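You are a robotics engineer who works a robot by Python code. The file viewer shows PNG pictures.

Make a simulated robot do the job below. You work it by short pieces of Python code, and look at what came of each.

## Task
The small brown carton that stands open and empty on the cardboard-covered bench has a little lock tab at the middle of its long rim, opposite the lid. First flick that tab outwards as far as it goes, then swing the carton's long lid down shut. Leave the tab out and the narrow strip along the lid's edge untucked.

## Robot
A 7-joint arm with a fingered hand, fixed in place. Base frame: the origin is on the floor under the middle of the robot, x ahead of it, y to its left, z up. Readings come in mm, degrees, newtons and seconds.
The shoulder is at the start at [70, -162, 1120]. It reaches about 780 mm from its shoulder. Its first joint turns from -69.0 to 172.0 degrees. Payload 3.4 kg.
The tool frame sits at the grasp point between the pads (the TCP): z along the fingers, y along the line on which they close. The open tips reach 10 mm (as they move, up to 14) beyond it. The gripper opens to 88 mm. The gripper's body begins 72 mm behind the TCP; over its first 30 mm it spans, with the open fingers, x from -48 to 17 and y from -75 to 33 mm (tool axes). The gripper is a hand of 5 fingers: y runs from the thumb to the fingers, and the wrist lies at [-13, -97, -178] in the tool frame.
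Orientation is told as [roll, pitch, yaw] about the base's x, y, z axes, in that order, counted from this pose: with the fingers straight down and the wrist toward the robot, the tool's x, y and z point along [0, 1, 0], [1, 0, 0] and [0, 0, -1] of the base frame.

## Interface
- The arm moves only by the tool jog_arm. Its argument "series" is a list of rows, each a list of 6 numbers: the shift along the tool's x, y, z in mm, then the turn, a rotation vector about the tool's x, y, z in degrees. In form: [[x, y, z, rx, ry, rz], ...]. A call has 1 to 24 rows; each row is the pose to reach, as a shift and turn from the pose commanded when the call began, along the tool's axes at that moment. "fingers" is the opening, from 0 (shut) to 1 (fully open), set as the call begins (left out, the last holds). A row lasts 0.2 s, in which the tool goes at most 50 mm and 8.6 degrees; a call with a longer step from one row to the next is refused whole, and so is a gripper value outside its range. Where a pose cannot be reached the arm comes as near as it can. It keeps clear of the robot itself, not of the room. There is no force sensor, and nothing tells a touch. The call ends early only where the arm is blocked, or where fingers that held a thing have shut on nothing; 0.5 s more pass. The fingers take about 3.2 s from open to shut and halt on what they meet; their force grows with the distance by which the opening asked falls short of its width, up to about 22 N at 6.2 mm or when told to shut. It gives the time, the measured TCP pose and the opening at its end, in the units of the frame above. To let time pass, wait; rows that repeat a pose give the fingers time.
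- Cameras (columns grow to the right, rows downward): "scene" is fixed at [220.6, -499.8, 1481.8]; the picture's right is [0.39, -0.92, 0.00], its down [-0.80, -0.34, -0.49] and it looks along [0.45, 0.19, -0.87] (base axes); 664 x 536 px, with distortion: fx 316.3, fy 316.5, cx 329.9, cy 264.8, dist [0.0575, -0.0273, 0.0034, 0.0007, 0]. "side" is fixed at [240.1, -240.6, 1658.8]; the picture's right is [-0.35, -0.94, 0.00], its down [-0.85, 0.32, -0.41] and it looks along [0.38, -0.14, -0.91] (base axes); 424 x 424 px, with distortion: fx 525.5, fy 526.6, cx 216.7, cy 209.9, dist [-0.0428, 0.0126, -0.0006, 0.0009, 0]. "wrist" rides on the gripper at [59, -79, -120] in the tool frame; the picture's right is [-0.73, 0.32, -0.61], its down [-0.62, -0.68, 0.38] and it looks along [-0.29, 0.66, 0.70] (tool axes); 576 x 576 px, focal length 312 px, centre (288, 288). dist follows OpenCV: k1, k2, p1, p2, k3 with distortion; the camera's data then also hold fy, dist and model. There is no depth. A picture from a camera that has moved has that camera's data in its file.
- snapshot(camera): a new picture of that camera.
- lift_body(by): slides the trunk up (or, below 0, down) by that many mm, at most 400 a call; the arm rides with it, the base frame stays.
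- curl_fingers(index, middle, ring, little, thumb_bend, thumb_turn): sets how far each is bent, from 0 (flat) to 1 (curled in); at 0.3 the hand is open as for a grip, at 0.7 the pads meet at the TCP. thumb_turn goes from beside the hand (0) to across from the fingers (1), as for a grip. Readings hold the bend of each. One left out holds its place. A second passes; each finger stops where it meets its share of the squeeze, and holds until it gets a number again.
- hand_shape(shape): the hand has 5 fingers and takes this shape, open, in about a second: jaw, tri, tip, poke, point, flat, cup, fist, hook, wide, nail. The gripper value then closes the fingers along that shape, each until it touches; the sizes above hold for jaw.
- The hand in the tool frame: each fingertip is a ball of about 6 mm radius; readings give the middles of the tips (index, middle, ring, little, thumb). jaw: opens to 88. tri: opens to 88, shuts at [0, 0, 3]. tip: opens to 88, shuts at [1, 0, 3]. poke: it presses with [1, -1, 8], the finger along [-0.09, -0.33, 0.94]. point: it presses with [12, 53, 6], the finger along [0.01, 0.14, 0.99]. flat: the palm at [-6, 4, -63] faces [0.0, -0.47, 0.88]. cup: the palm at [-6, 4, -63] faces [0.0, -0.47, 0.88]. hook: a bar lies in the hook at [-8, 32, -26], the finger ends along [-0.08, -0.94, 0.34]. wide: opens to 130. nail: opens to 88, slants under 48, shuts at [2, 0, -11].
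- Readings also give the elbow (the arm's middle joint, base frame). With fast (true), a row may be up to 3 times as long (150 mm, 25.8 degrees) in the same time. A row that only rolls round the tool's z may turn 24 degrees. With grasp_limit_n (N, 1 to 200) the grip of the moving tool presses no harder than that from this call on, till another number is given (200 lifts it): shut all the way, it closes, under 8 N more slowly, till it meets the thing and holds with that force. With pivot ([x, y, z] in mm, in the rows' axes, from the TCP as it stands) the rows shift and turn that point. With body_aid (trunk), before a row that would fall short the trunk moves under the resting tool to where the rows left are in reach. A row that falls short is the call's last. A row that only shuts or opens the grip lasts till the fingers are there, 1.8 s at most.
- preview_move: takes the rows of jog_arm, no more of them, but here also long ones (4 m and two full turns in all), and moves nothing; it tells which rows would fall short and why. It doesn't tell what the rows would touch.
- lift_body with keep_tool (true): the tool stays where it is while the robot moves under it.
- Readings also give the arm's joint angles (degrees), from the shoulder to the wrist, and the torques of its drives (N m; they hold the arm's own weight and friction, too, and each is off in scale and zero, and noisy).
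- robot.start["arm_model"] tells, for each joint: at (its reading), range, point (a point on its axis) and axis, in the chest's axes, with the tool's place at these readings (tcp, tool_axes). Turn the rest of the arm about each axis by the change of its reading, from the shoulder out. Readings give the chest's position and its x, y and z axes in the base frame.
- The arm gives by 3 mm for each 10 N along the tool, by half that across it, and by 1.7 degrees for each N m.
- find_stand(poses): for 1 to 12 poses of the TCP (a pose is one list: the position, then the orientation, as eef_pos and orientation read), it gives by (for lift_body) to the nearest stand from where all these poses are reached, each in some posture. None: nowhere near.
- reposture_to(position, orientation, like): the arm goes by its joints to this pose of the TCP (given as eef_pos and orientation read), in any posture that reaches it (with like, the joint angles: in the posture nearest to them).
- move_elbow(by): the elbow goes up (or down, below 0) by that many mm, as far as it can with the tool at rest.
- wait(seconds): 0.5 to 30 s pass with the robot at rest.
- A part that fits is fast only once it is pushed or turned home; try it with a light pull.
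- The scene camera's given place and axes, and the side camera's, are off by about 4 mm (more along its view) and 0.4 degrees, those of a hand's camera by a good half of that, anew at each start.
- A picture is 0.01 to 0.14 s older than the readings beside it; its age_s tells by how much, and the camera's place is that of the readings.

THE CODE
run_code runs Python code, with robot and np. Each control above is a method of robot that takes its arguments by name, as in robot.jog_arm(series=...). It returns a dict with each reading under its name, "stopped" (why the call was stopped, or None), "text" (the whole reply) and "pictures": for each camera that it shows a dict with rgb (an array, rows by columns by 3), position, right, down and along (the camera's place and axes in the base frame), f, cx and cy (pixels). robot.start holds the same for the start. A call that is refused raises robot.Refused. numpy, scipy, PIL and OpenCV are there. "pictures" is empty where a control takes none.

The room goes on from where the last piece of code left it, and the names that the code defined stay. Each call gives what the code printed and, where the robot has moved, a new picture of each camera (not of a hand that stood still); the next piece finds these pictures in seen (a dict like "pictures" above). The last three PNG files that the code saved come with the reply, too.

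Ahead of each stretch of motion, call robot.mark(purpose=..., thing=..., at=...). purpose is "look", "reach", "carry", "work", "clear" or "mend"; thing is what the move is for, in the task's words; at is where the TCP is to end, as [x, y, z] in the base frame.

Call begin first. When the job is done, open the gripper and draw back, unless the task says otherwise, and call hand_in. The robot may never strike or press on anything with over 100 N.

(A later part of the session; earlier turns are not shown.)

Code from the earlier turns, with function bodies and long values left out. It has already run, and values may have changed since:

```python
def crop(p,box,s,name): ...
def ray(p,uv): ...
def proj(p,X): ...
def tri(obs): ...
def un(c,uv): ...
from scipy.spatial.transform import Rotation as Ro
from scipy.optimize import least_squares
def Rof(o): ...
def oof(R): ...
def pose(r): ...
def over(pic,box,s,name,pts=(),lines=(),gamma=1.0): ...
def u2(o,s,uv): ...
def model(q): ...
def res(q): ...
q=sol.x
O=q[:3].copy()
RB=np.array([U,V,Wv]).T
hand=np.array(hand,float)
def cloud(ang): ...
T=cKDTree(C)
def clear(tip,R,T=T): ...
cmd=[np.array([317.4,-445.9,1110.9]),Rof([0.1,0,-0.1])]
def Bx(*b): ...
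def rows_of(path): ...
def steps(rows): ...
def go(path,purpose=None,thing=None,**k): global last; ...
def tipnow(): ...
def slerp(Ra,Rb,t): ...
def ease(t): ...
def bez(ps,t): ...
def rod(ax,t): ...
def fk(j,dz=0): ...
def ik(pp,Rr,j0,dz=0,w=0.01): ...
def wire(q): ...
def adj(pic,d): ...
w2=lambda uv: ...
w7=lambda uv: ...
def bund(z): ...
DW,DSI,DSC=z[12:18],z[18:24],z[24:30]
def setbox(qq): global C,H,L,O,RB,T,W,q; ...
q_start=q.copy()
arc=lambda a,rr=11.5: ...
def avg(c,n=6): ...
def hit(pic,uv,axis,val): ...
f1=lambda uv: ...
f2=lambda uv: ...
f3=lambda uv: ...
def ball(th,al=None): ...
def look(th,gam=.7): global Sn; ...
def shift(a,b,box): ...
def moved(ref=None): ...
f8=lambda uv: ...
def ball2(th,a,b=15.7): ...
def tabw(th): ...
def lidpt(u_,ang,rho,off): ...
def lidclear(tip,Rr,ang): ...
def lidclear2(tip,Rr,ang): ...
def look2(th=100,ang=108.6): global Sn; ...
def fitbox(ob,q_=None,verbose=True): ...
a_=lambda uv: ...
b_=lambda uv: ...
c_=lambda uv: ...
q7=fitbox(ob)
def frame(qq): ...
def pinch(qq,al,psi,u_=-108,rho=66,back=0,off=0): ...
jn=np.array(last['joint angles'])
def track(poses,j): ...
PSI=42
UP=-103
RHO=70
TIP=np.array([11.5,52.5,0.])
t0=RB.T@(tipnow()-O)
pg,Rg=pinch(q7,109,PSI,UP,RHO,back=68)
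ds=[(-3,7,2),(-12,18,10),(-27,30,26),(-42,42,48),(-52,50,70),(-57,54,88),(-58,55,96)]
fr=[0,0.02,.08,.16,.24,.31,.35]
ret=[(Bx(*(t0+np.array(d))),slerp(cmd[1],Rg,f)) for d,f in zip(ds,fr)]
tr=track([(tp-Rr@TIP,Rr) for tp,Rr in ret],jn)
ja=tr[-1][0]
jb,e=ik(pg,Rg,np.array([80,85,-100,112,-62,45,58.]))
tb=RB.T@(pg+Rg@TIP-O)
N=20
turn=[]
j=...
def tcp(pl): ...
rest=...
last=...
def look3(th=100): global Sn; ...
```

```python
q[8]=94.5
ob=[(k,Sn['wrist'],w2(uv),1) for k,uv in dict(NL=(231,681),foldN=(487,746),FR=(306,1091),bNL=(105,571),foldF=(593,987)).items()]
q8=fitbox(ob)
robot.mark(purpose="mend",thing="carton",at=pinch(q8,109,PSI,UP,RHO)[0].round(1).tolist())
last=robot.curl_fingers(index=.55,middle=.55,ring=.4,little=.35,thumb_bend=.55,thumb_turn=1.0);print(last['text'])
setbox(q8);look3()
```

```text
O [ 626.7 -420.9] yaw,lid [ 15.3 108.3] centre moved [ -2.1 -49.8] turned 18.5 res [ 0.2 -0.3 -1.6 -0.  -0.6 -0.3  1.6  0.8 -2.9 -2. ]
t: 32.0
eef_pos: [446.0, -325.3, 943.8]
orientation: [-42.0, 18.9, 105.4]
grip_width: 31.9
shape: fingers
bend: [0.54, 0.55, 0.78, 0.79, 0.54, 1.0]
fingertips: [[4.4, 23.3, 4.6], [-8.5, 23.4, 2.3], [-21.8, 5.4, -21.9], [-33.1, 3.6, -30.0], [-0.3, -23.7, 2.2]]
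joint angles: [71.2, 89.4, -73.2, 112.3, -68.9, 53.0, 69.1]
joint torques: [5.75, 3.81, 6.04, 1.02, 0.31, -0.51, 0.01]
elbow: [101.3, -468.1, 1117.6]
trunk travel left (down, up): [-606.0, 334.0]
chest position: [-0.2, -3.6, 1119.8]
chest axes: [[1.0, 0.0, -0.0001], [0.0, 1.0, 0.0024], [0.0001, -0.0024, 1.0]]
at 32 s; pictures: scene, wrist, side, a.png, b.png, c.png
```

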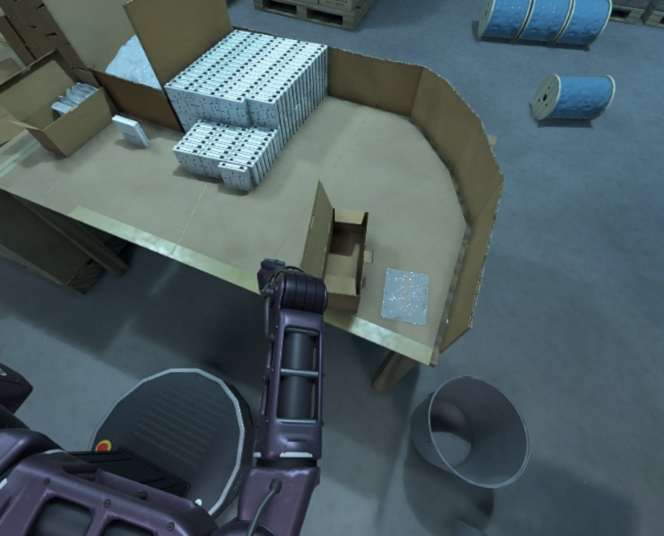

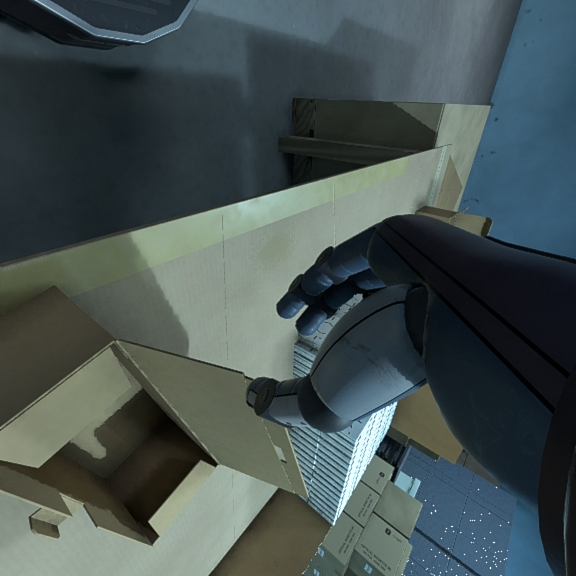

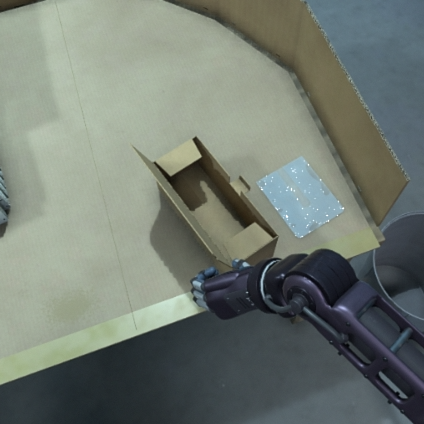

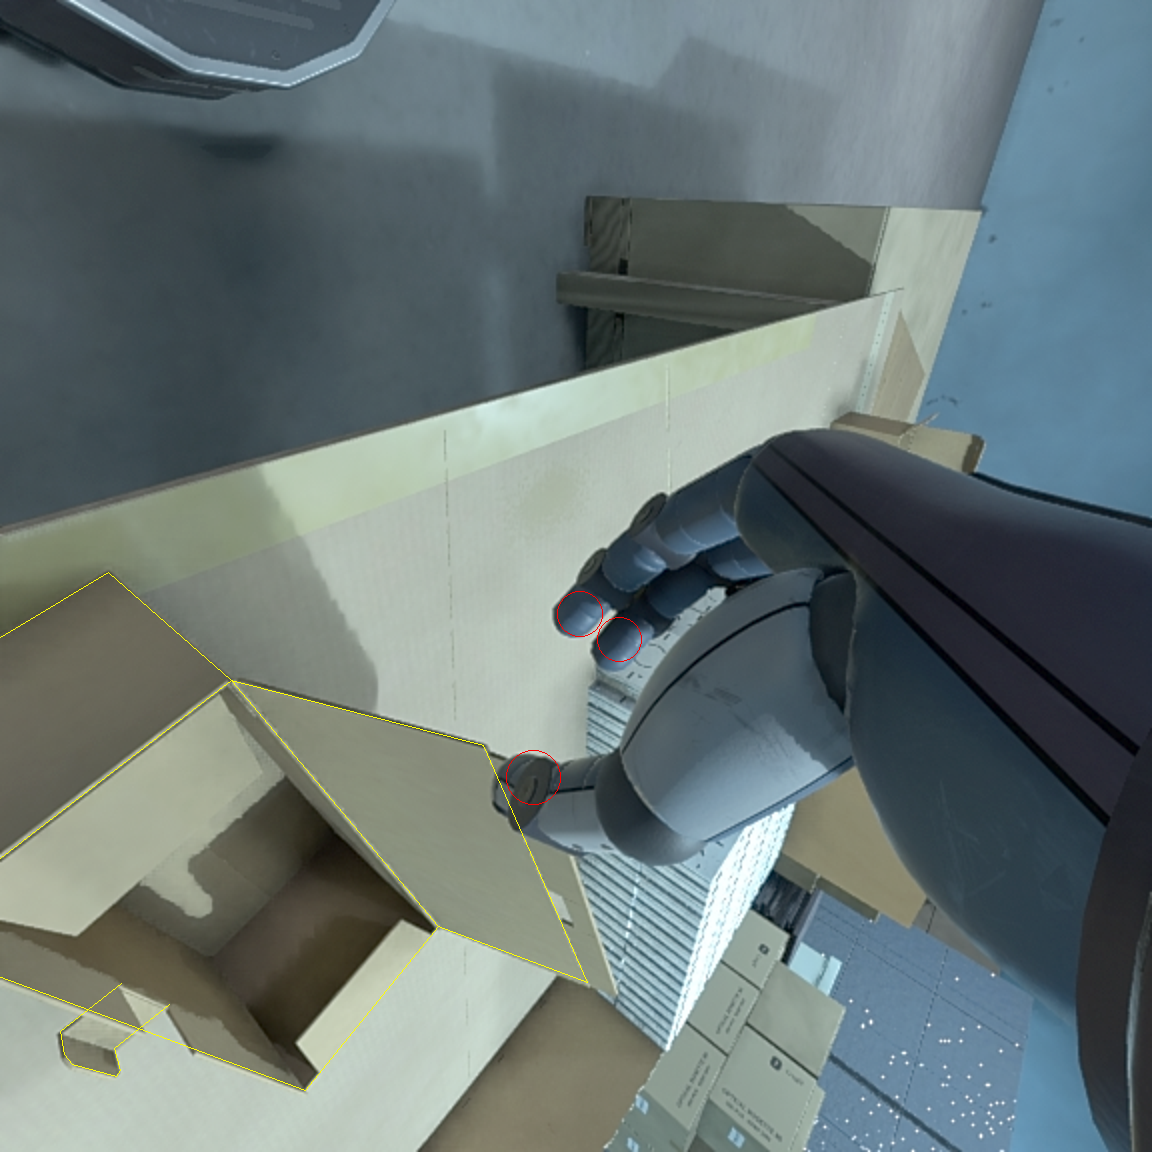

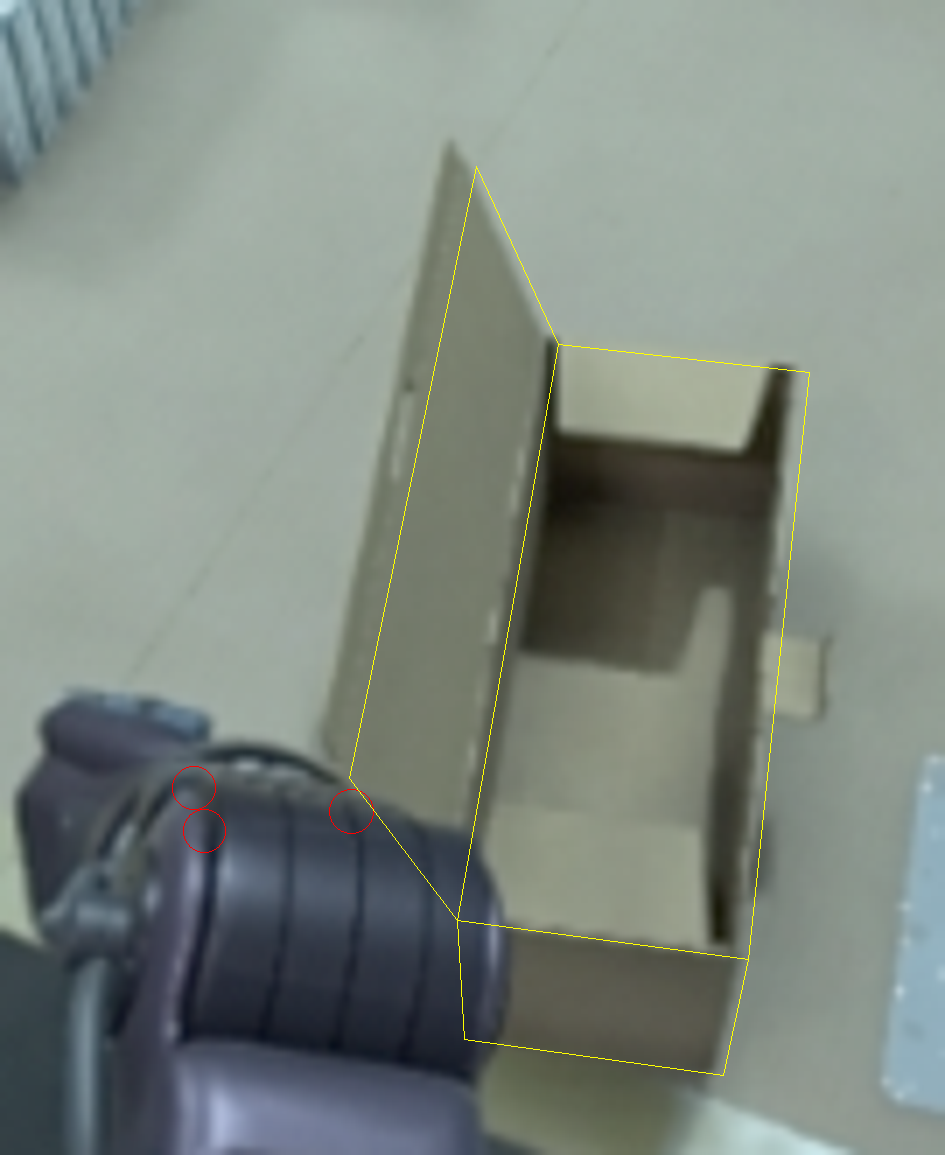

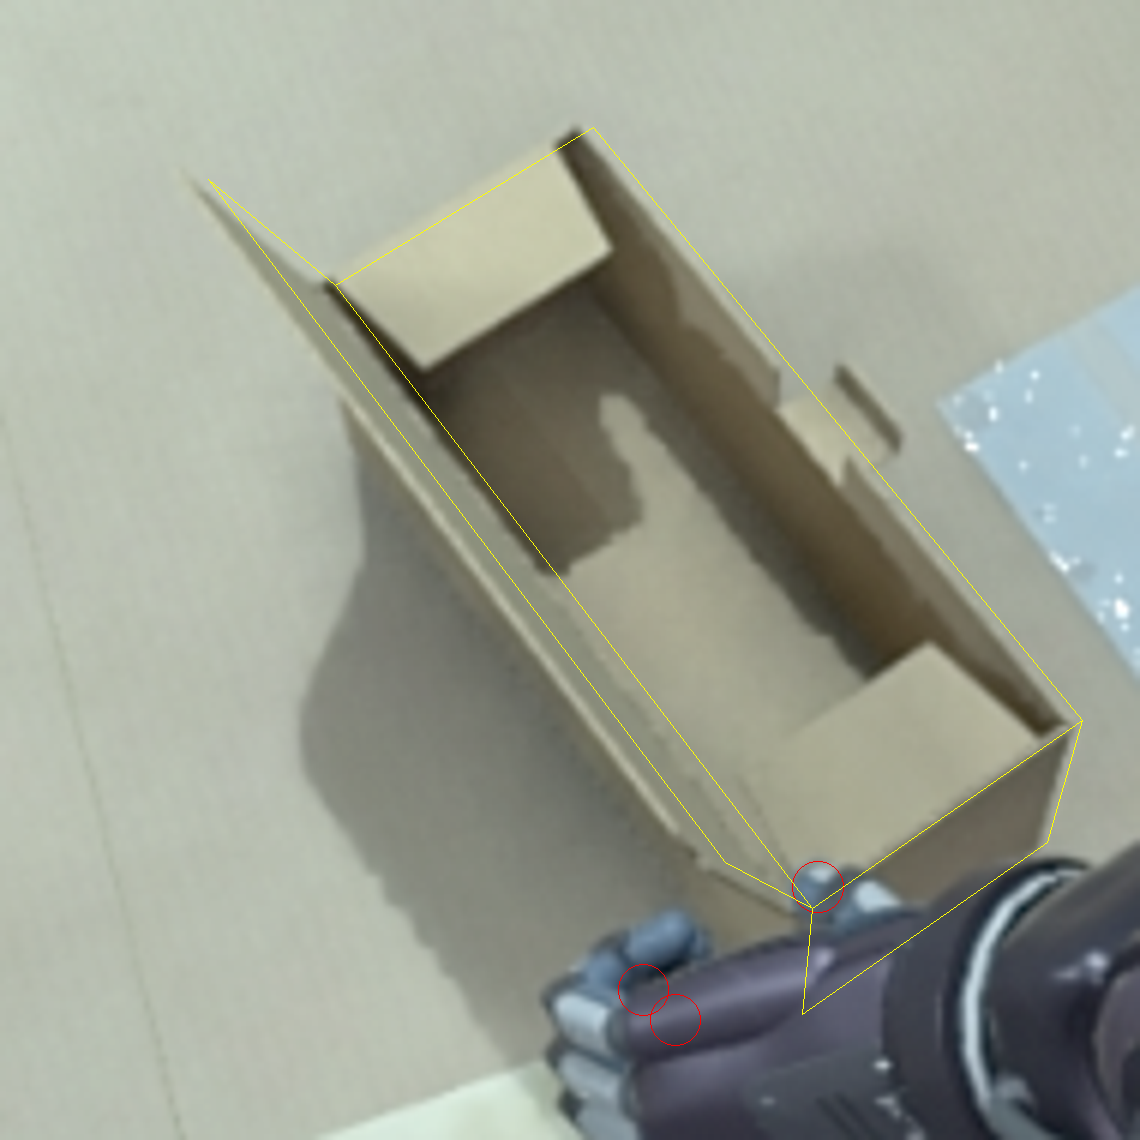

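```python
import time
s_=robot.snapshot(camera='side');print(s_.keys(),s_['text'])
time.sleep(1.5)
s_=robot.snapshot(camera='side');print(s_['text'])
over(adj(s_['pictures']['side'],DSI),(175,240,275,330),10,'a.png',gamma=.7)
```

```text
dict_keys(['stopped', 'text', 'taken', 'pictures']) taken
taken
at 32 s; pictures: a.png
```

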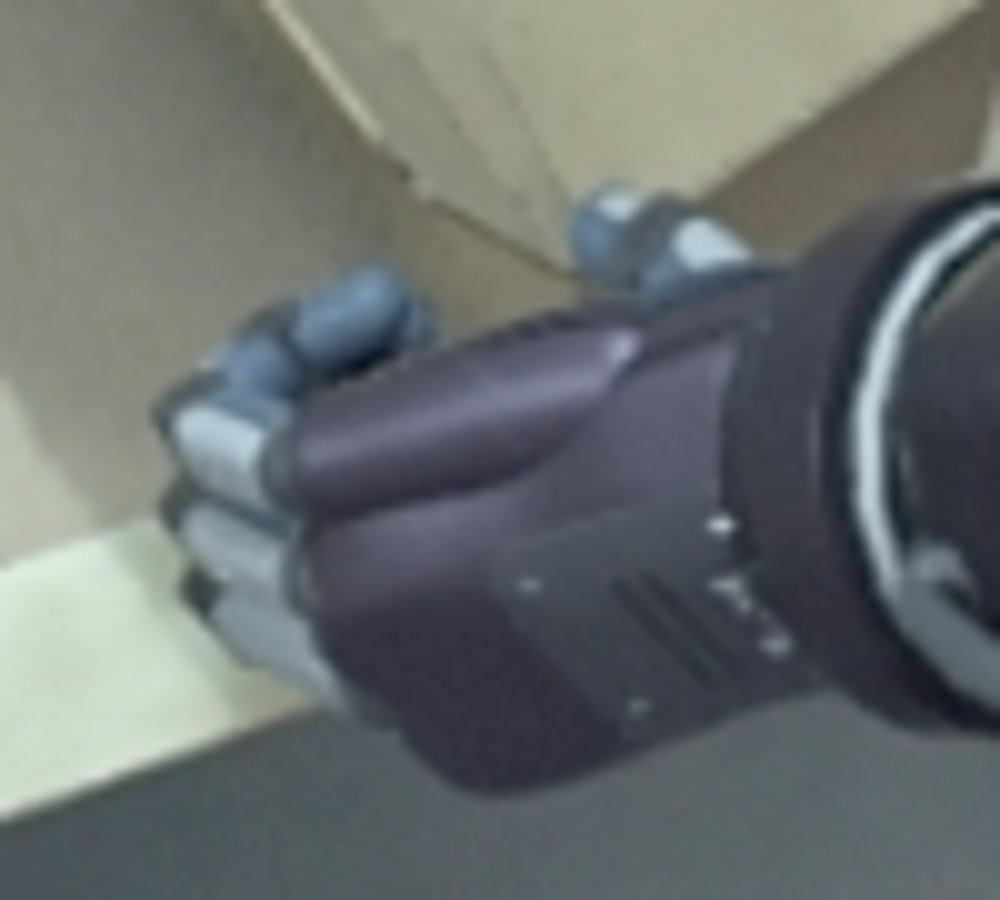

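```python
TIP=np.zeros(3);RHO=66;UP=-104
qm=q7.copy();qm[[0,1]]=(q7[:2]+q8[:2])/2;qm[7]=np.radians(108.7);qm[8]=94.5;setbox(qm)
go([pinch(qm,108.7,PSI,UP,RHO,back=b) for b in (69,65,61,57)],"mend","carton")
ft=np.array(last['fingertips'])
if ft[:4,1].min()>16:
    go([pinch(qm,108.7,PSI,UP,RHO,back=b) for b in (48,35,21,10,3,0)],"mend","carton")
look3()
```

```text
t: 34.1
eef_pos: [456.3, -331.7, 932.3]
orientation: [-41.9, 18.5, 105.4]
grip_width: 31.3
shape: fingers
bend: [0.55, 0.55, 0.44, 0.59, 0.53, 1.0]
fingertips: [[5.0, 21.8, 3.0], [-8.5, 23.4, 2.3], [-23.0, 34.9, -1.6], [-32.2, 22.7, -12.8], [-0.3, -23.7, 2.2]]
joint angles: [70.0, 88.0, -73.9, 109.0, -67.5, 52.2, 66.0]
joint torques: [6.16, 3.71, 5.61, 0.85, 0.29, -0.5, 0.07]
elbow: [109.3, -466.7, 1112.7]
joints allow a turn about the tool's z of: [60.0, -110.0]
trunk travel left (down, up): [-606.0, 334.0]
chest position: [-0.1, -3.6, 1119.8]
chest axes: [[1.0, 0.0, -0.0002], [0.0, 1.0, 0.0025], [0.0002, -0.0025, 1.0]]
stopped None err [ 1.2 -0.8  0.5] [0.2 0.1 0.1] tip in box [-141.2  128.7  103.6]
t: 35.8
eef_pos: [495.5, -334.3, 892.4]
orientation: [-41.9, 18.5, 105.4]
grip_width: 31.3
shape: fingers
bend: [0.55, 0.55, 0.4, 0.38, 0.54, 1.0]
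fingertips: [[5.0, 21.8, 3.0], [-8.5, 23.4, 2.3], [-23.7, 38.7, 0.2], [-34.9, 42.6, -12.2], [-0.3, -23.7, 2.2]]
joint angles: [66.8, 79.7, -75.4, 98.5, -67.8, 49.5, 60.8]
joint torques: [7.16, 4.32, 5.73, 0.56, 0.27, -0.53, 0.01]
elbow: [146.2, -458.9, 1094.0]
joints allow a turn about the tool's z of: [50.0, -130.0]
trunk travel left (down, up): [-606.0, 334.0]
chest position: [0.0, -3.6, 1119.8]
chest axes: [[1.0, 0.0, -0.0003], [0.0, 1.0, 0.0024], [0.0003, -0.0024, 1.0]]
stopped None err [-0.  -0.3  0.7] [0.2 0.1 0.1] tip in box [-104.1  115.8   63.7]
at 36 s; pictures: scene, wrist, side, a.png, b.png, c.png
```

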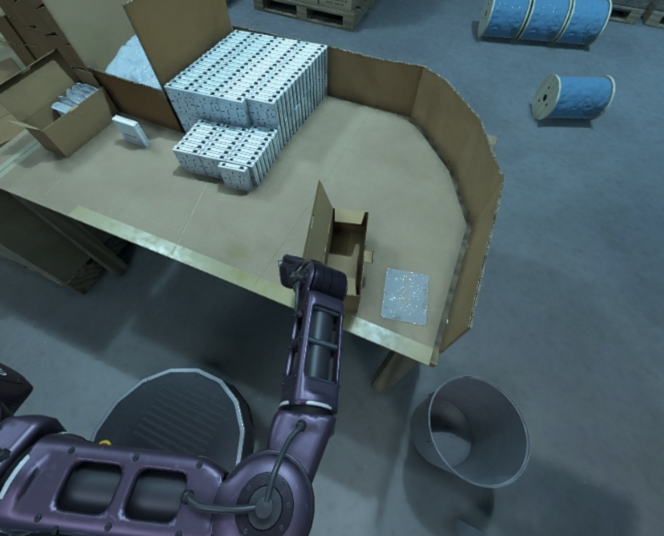

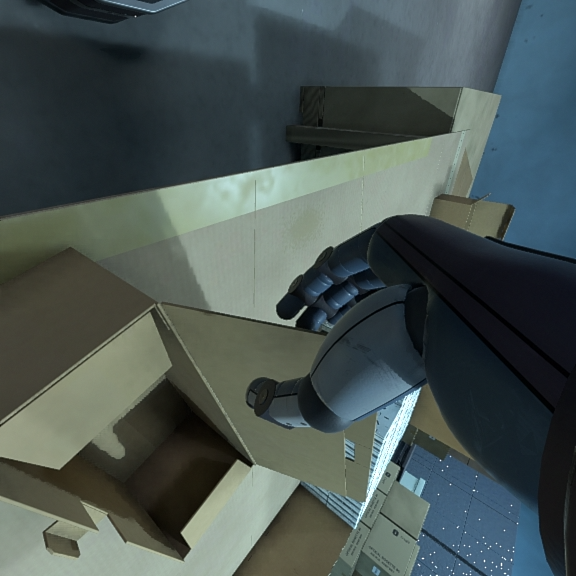

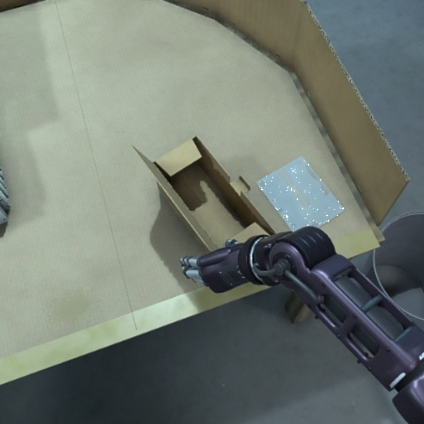

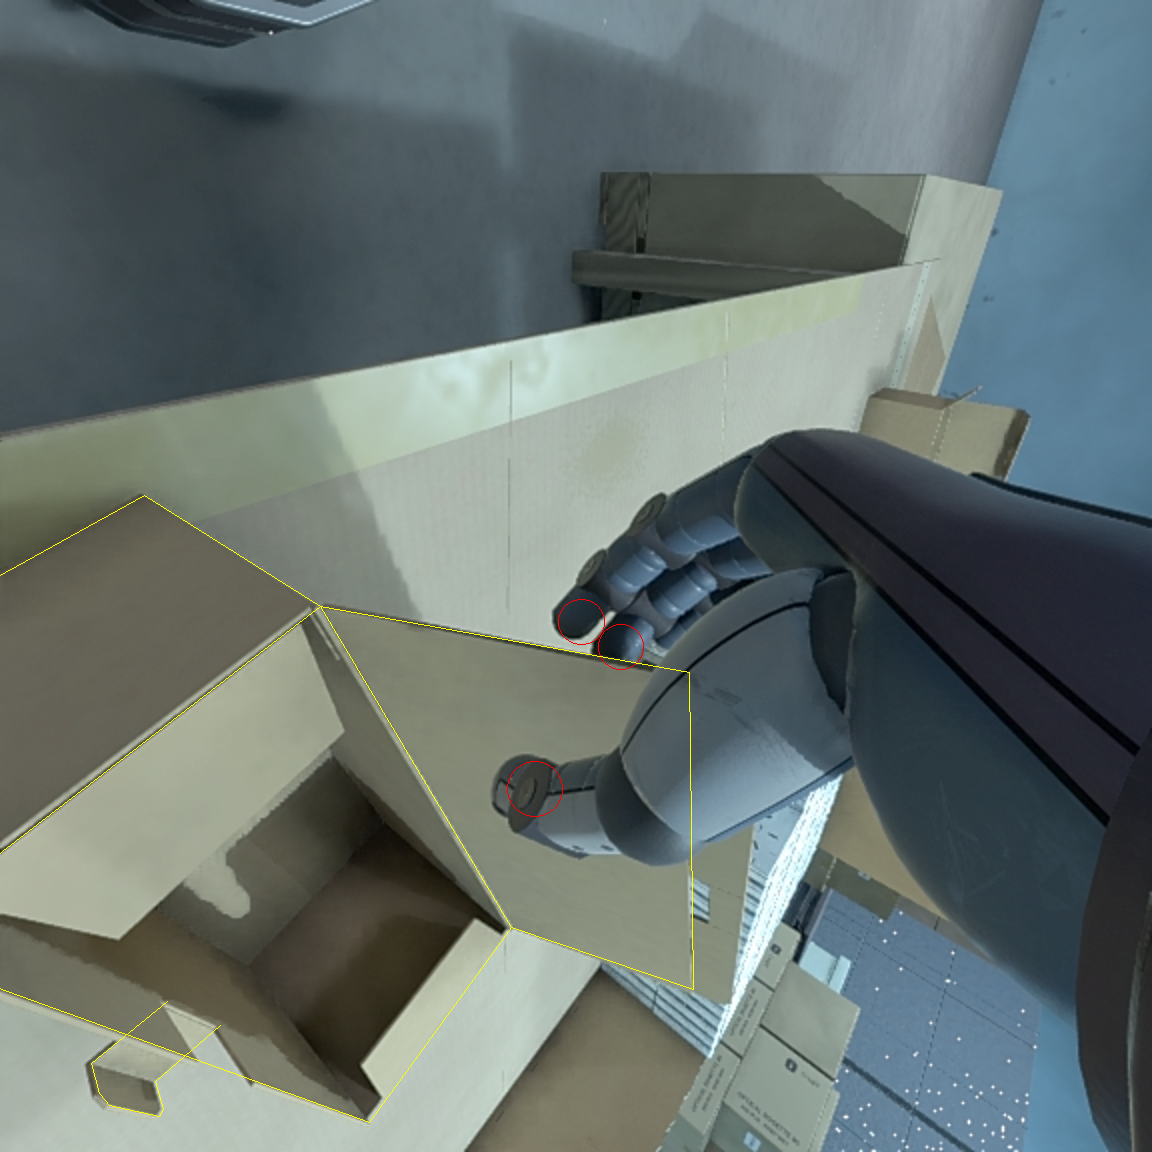

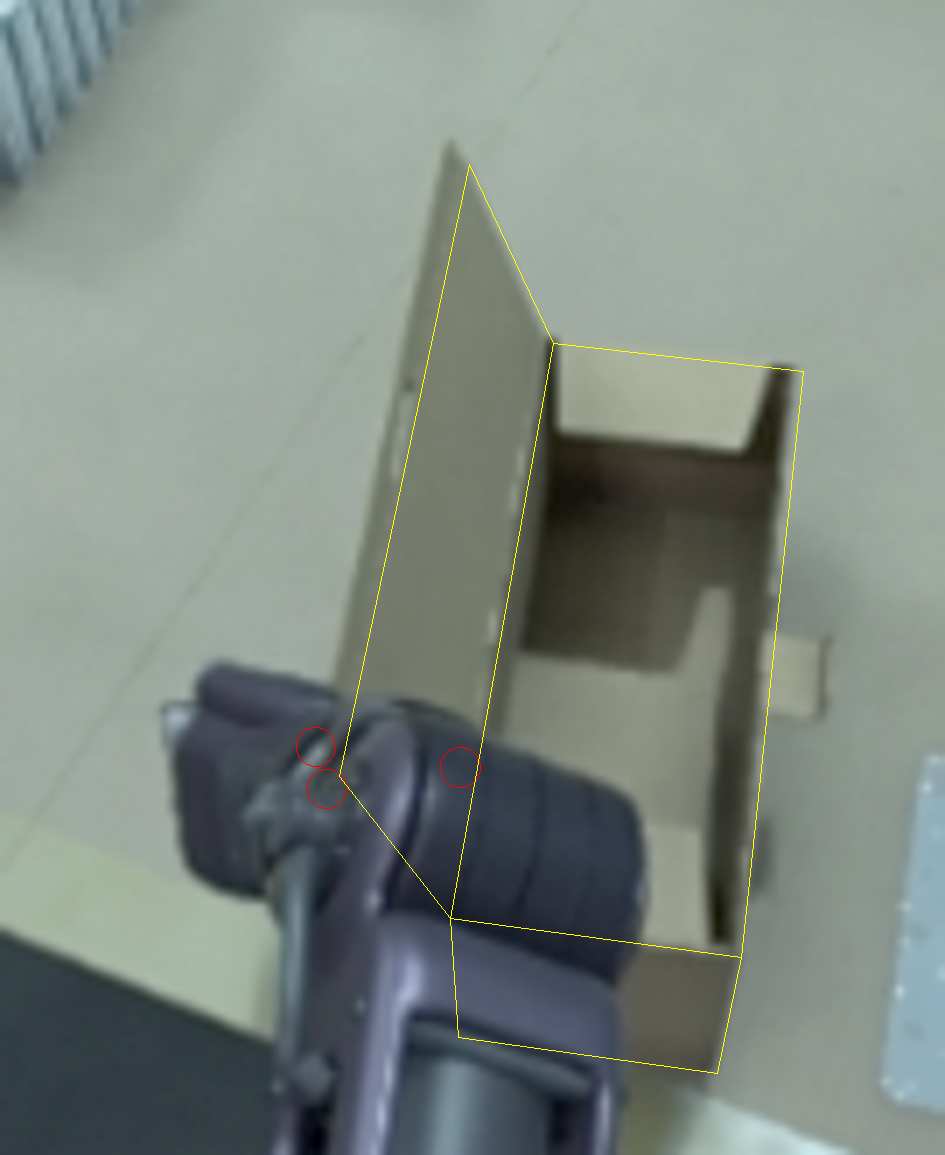

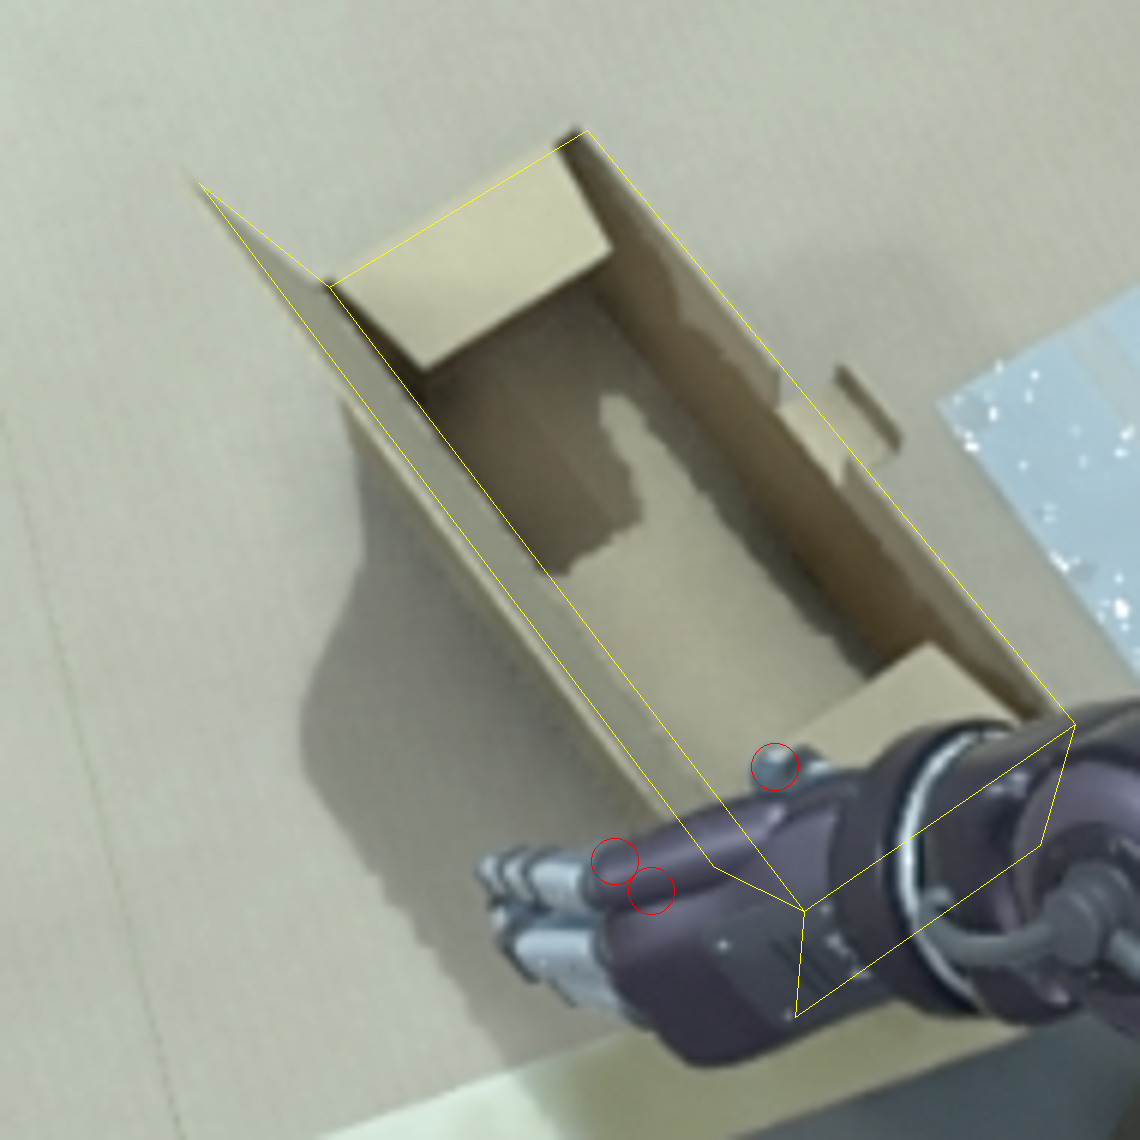

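```python
last=robot.curl_fingers(index=.725,middle=.725,thumb_bend=.725);print(last['text'])
look3()
```

```text
t: 37.1
eef_pos: [495.5, -333.6, 890.6]
orientation: [-42.0, 18.5, 105.3]
grip_width: 0.0
shape: fingers
bend: [0.72, 0.73, 0.4, 0.35, 0.69, 1.0]
fingertips: [[5.0, 1.5, 1.5], [-9.4, 1.5, 0.2], [-23.7, 38.7, 0.2], [-35.9, 45.4, -13.8], [0.4, -8.0, 3.4]]
joint angles: [66.7, 79.7, -75.4, 98.4, -67.9, 49.5, 60.8]
joint torques: [7.84, 3.98, 6.03, 1.07, 0.38, -0.56, 0.09]
elbow: [146.2, -458.9, 1094.0]
trunk travel left (down, up): [-606.0, 334.0]
chest position: [0.2, -3.7, 1119.8]
chest axes: [[1.0, 0.0, -0.0004], [0.0, 1.0, 0.0025], [0.0004, -0.0025, 1.0]]
at 37 s; pictures: scene, wrist, side, a.png, b.png, c.png
```

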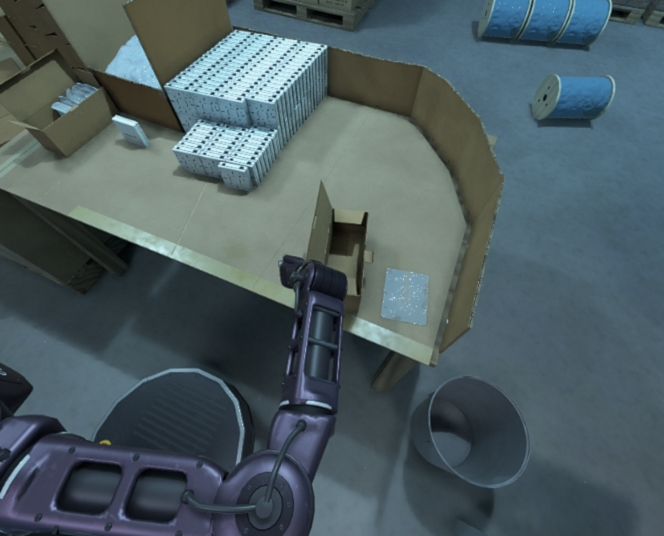

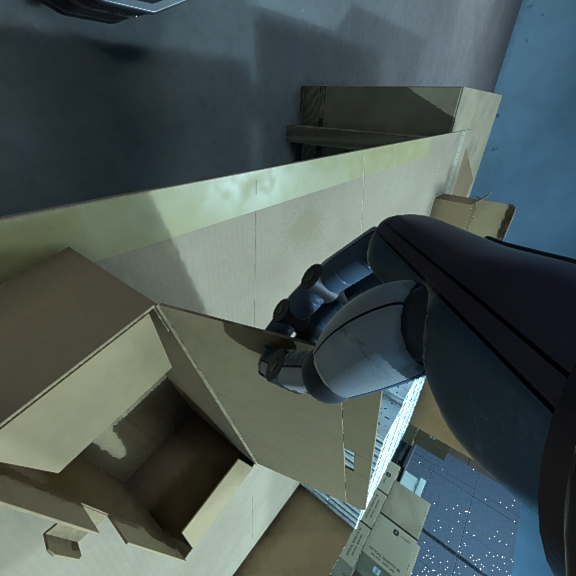

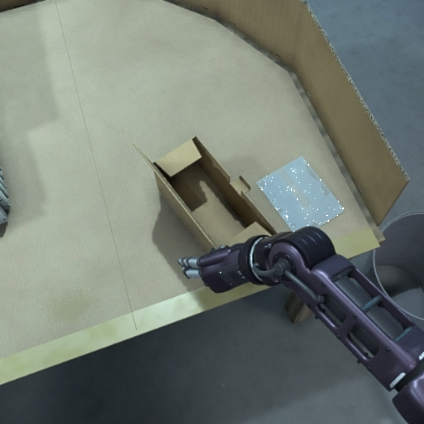

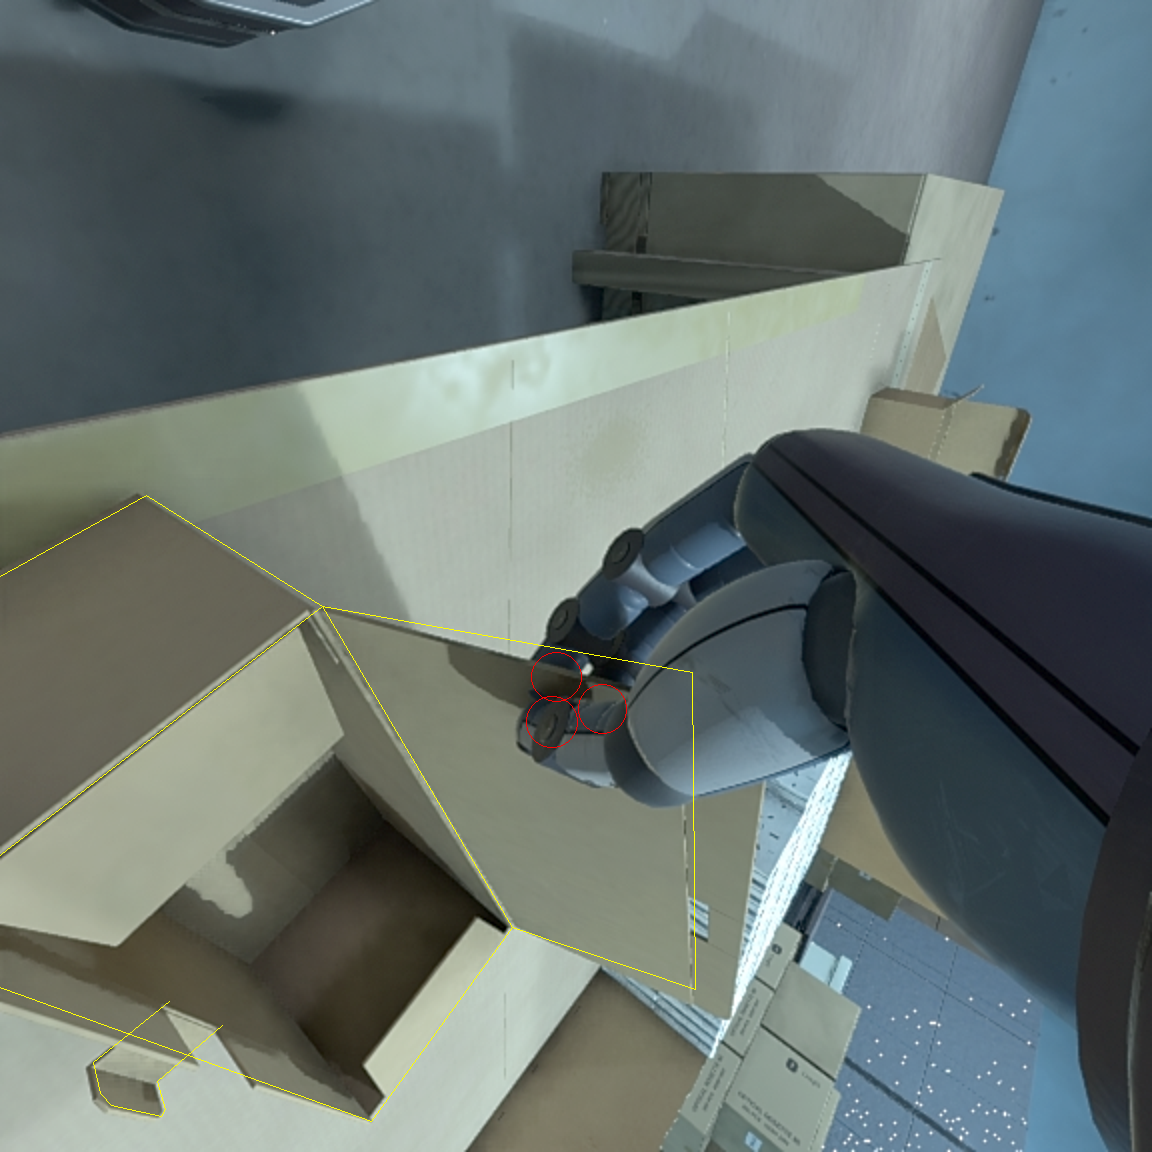

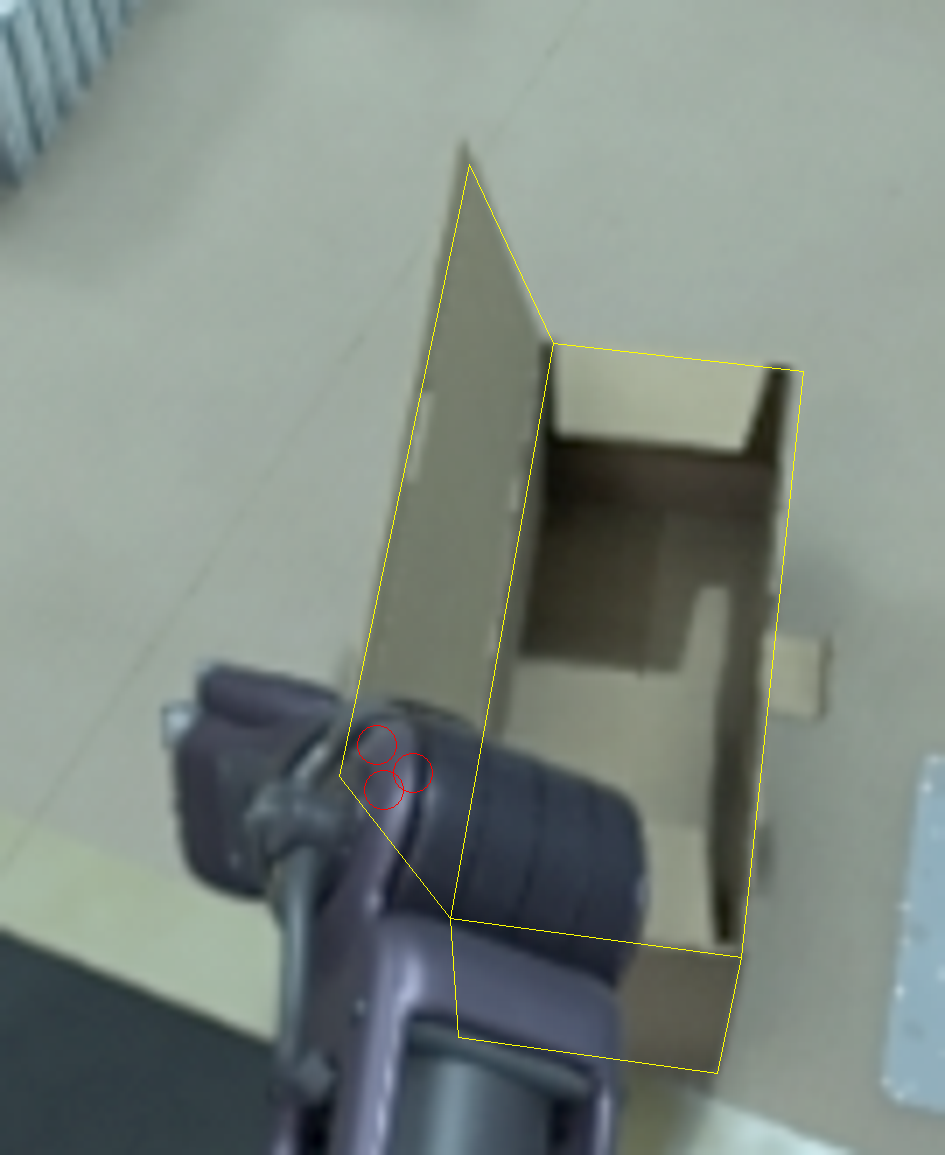

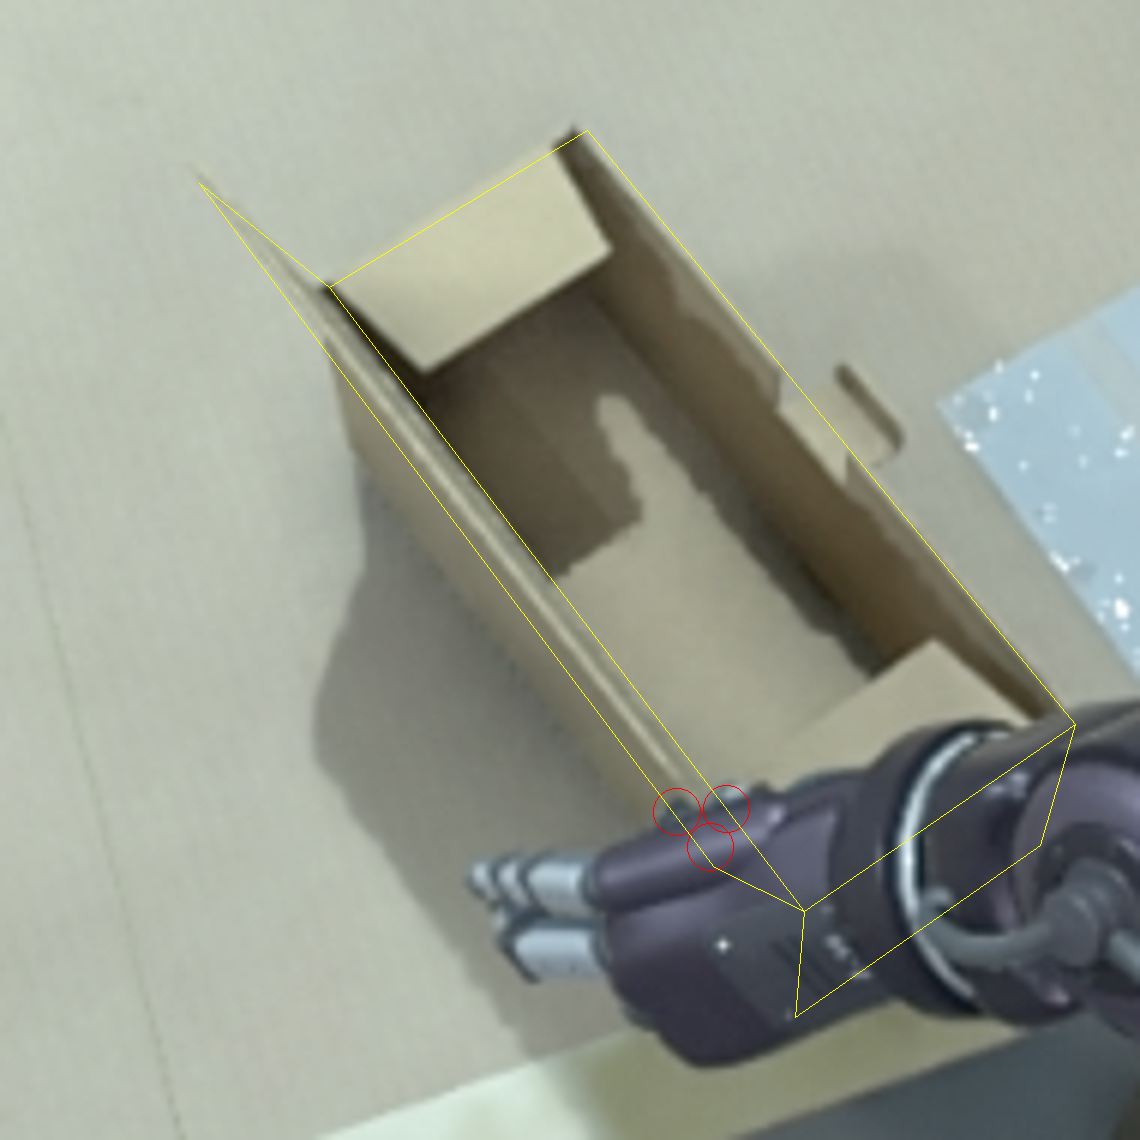

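```python
qs=q_start.copy();qs[8]=94.5
pth=[pinch(qm+(qs-qm)*ease(t),108.7,PSI,UP,RHO) for t in np.linspace(0,1,12)[1:]]
fold=[pinch(qs,a,PSI,UP,RHO) for a in (100,90,80,70,60,50,42,38)]
pv=robot.preview_move(series=rows_of(pth+fold));print(pv['text'])
if 'every row' in pv['text']:
    go(pth,"mend","carton");qq=qs.copy();qq[7]=np.radians(105);setbox(qq);look3()
```

```text
every row is in reach
fingertips at the last pose, as now bent (base frame): [[508.0, -319.0, 867.0], [517.0, -329.0, 873.0], [530.0, -313.0, 910.0], [530.0, -325.0, 926.0], [513.0, -327.0, 861.0]]
t: 39.7
eef_pos: [517.2, -250.6, 892.3]
orientation: [-41.8, 18.6, 86.9]
grip_width: 0.0
shape: fingers
bend: [0.72, 0.73, 0.4, 0.35, 0.69, 1.0]
fingertips: [[5.0, 2.5, 1.2], [-9.4, 1.5, 0.2], [-23.7, 38.7, 0.2], [-35.9, 45.4, -13.8], [1.8, -7.0, 2.7]]
joint angles: [69.2, 70.6, -77.5, 113.1, -108.0, 46.0, 118.5]
joint torques: [9.25, 3.13, 6.27, 1.85, -0.08, -0.55, 0.04]
elbow: [192.0, -444.3, 1080.3]
joints allow a turn about the tool's z of: [30.0, -130.0]
trunk travel left (down, up): [-606.0, 334.0]
chest position: [0.3, -3.3, 1119.8]
chest axes: [[1.0, 0.0, -0.0005], [0.0, 1.0, 0.0022], [0.0005, -0.0022, 1.0]]
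stopped None err [1.  0.4 0.6] [ 0.1  0.2 -0. ] tip in box [-61.1 190.9  63.6]
at 40 s; pictures: scene, wrist, side, a.png, b.png, c.png
```

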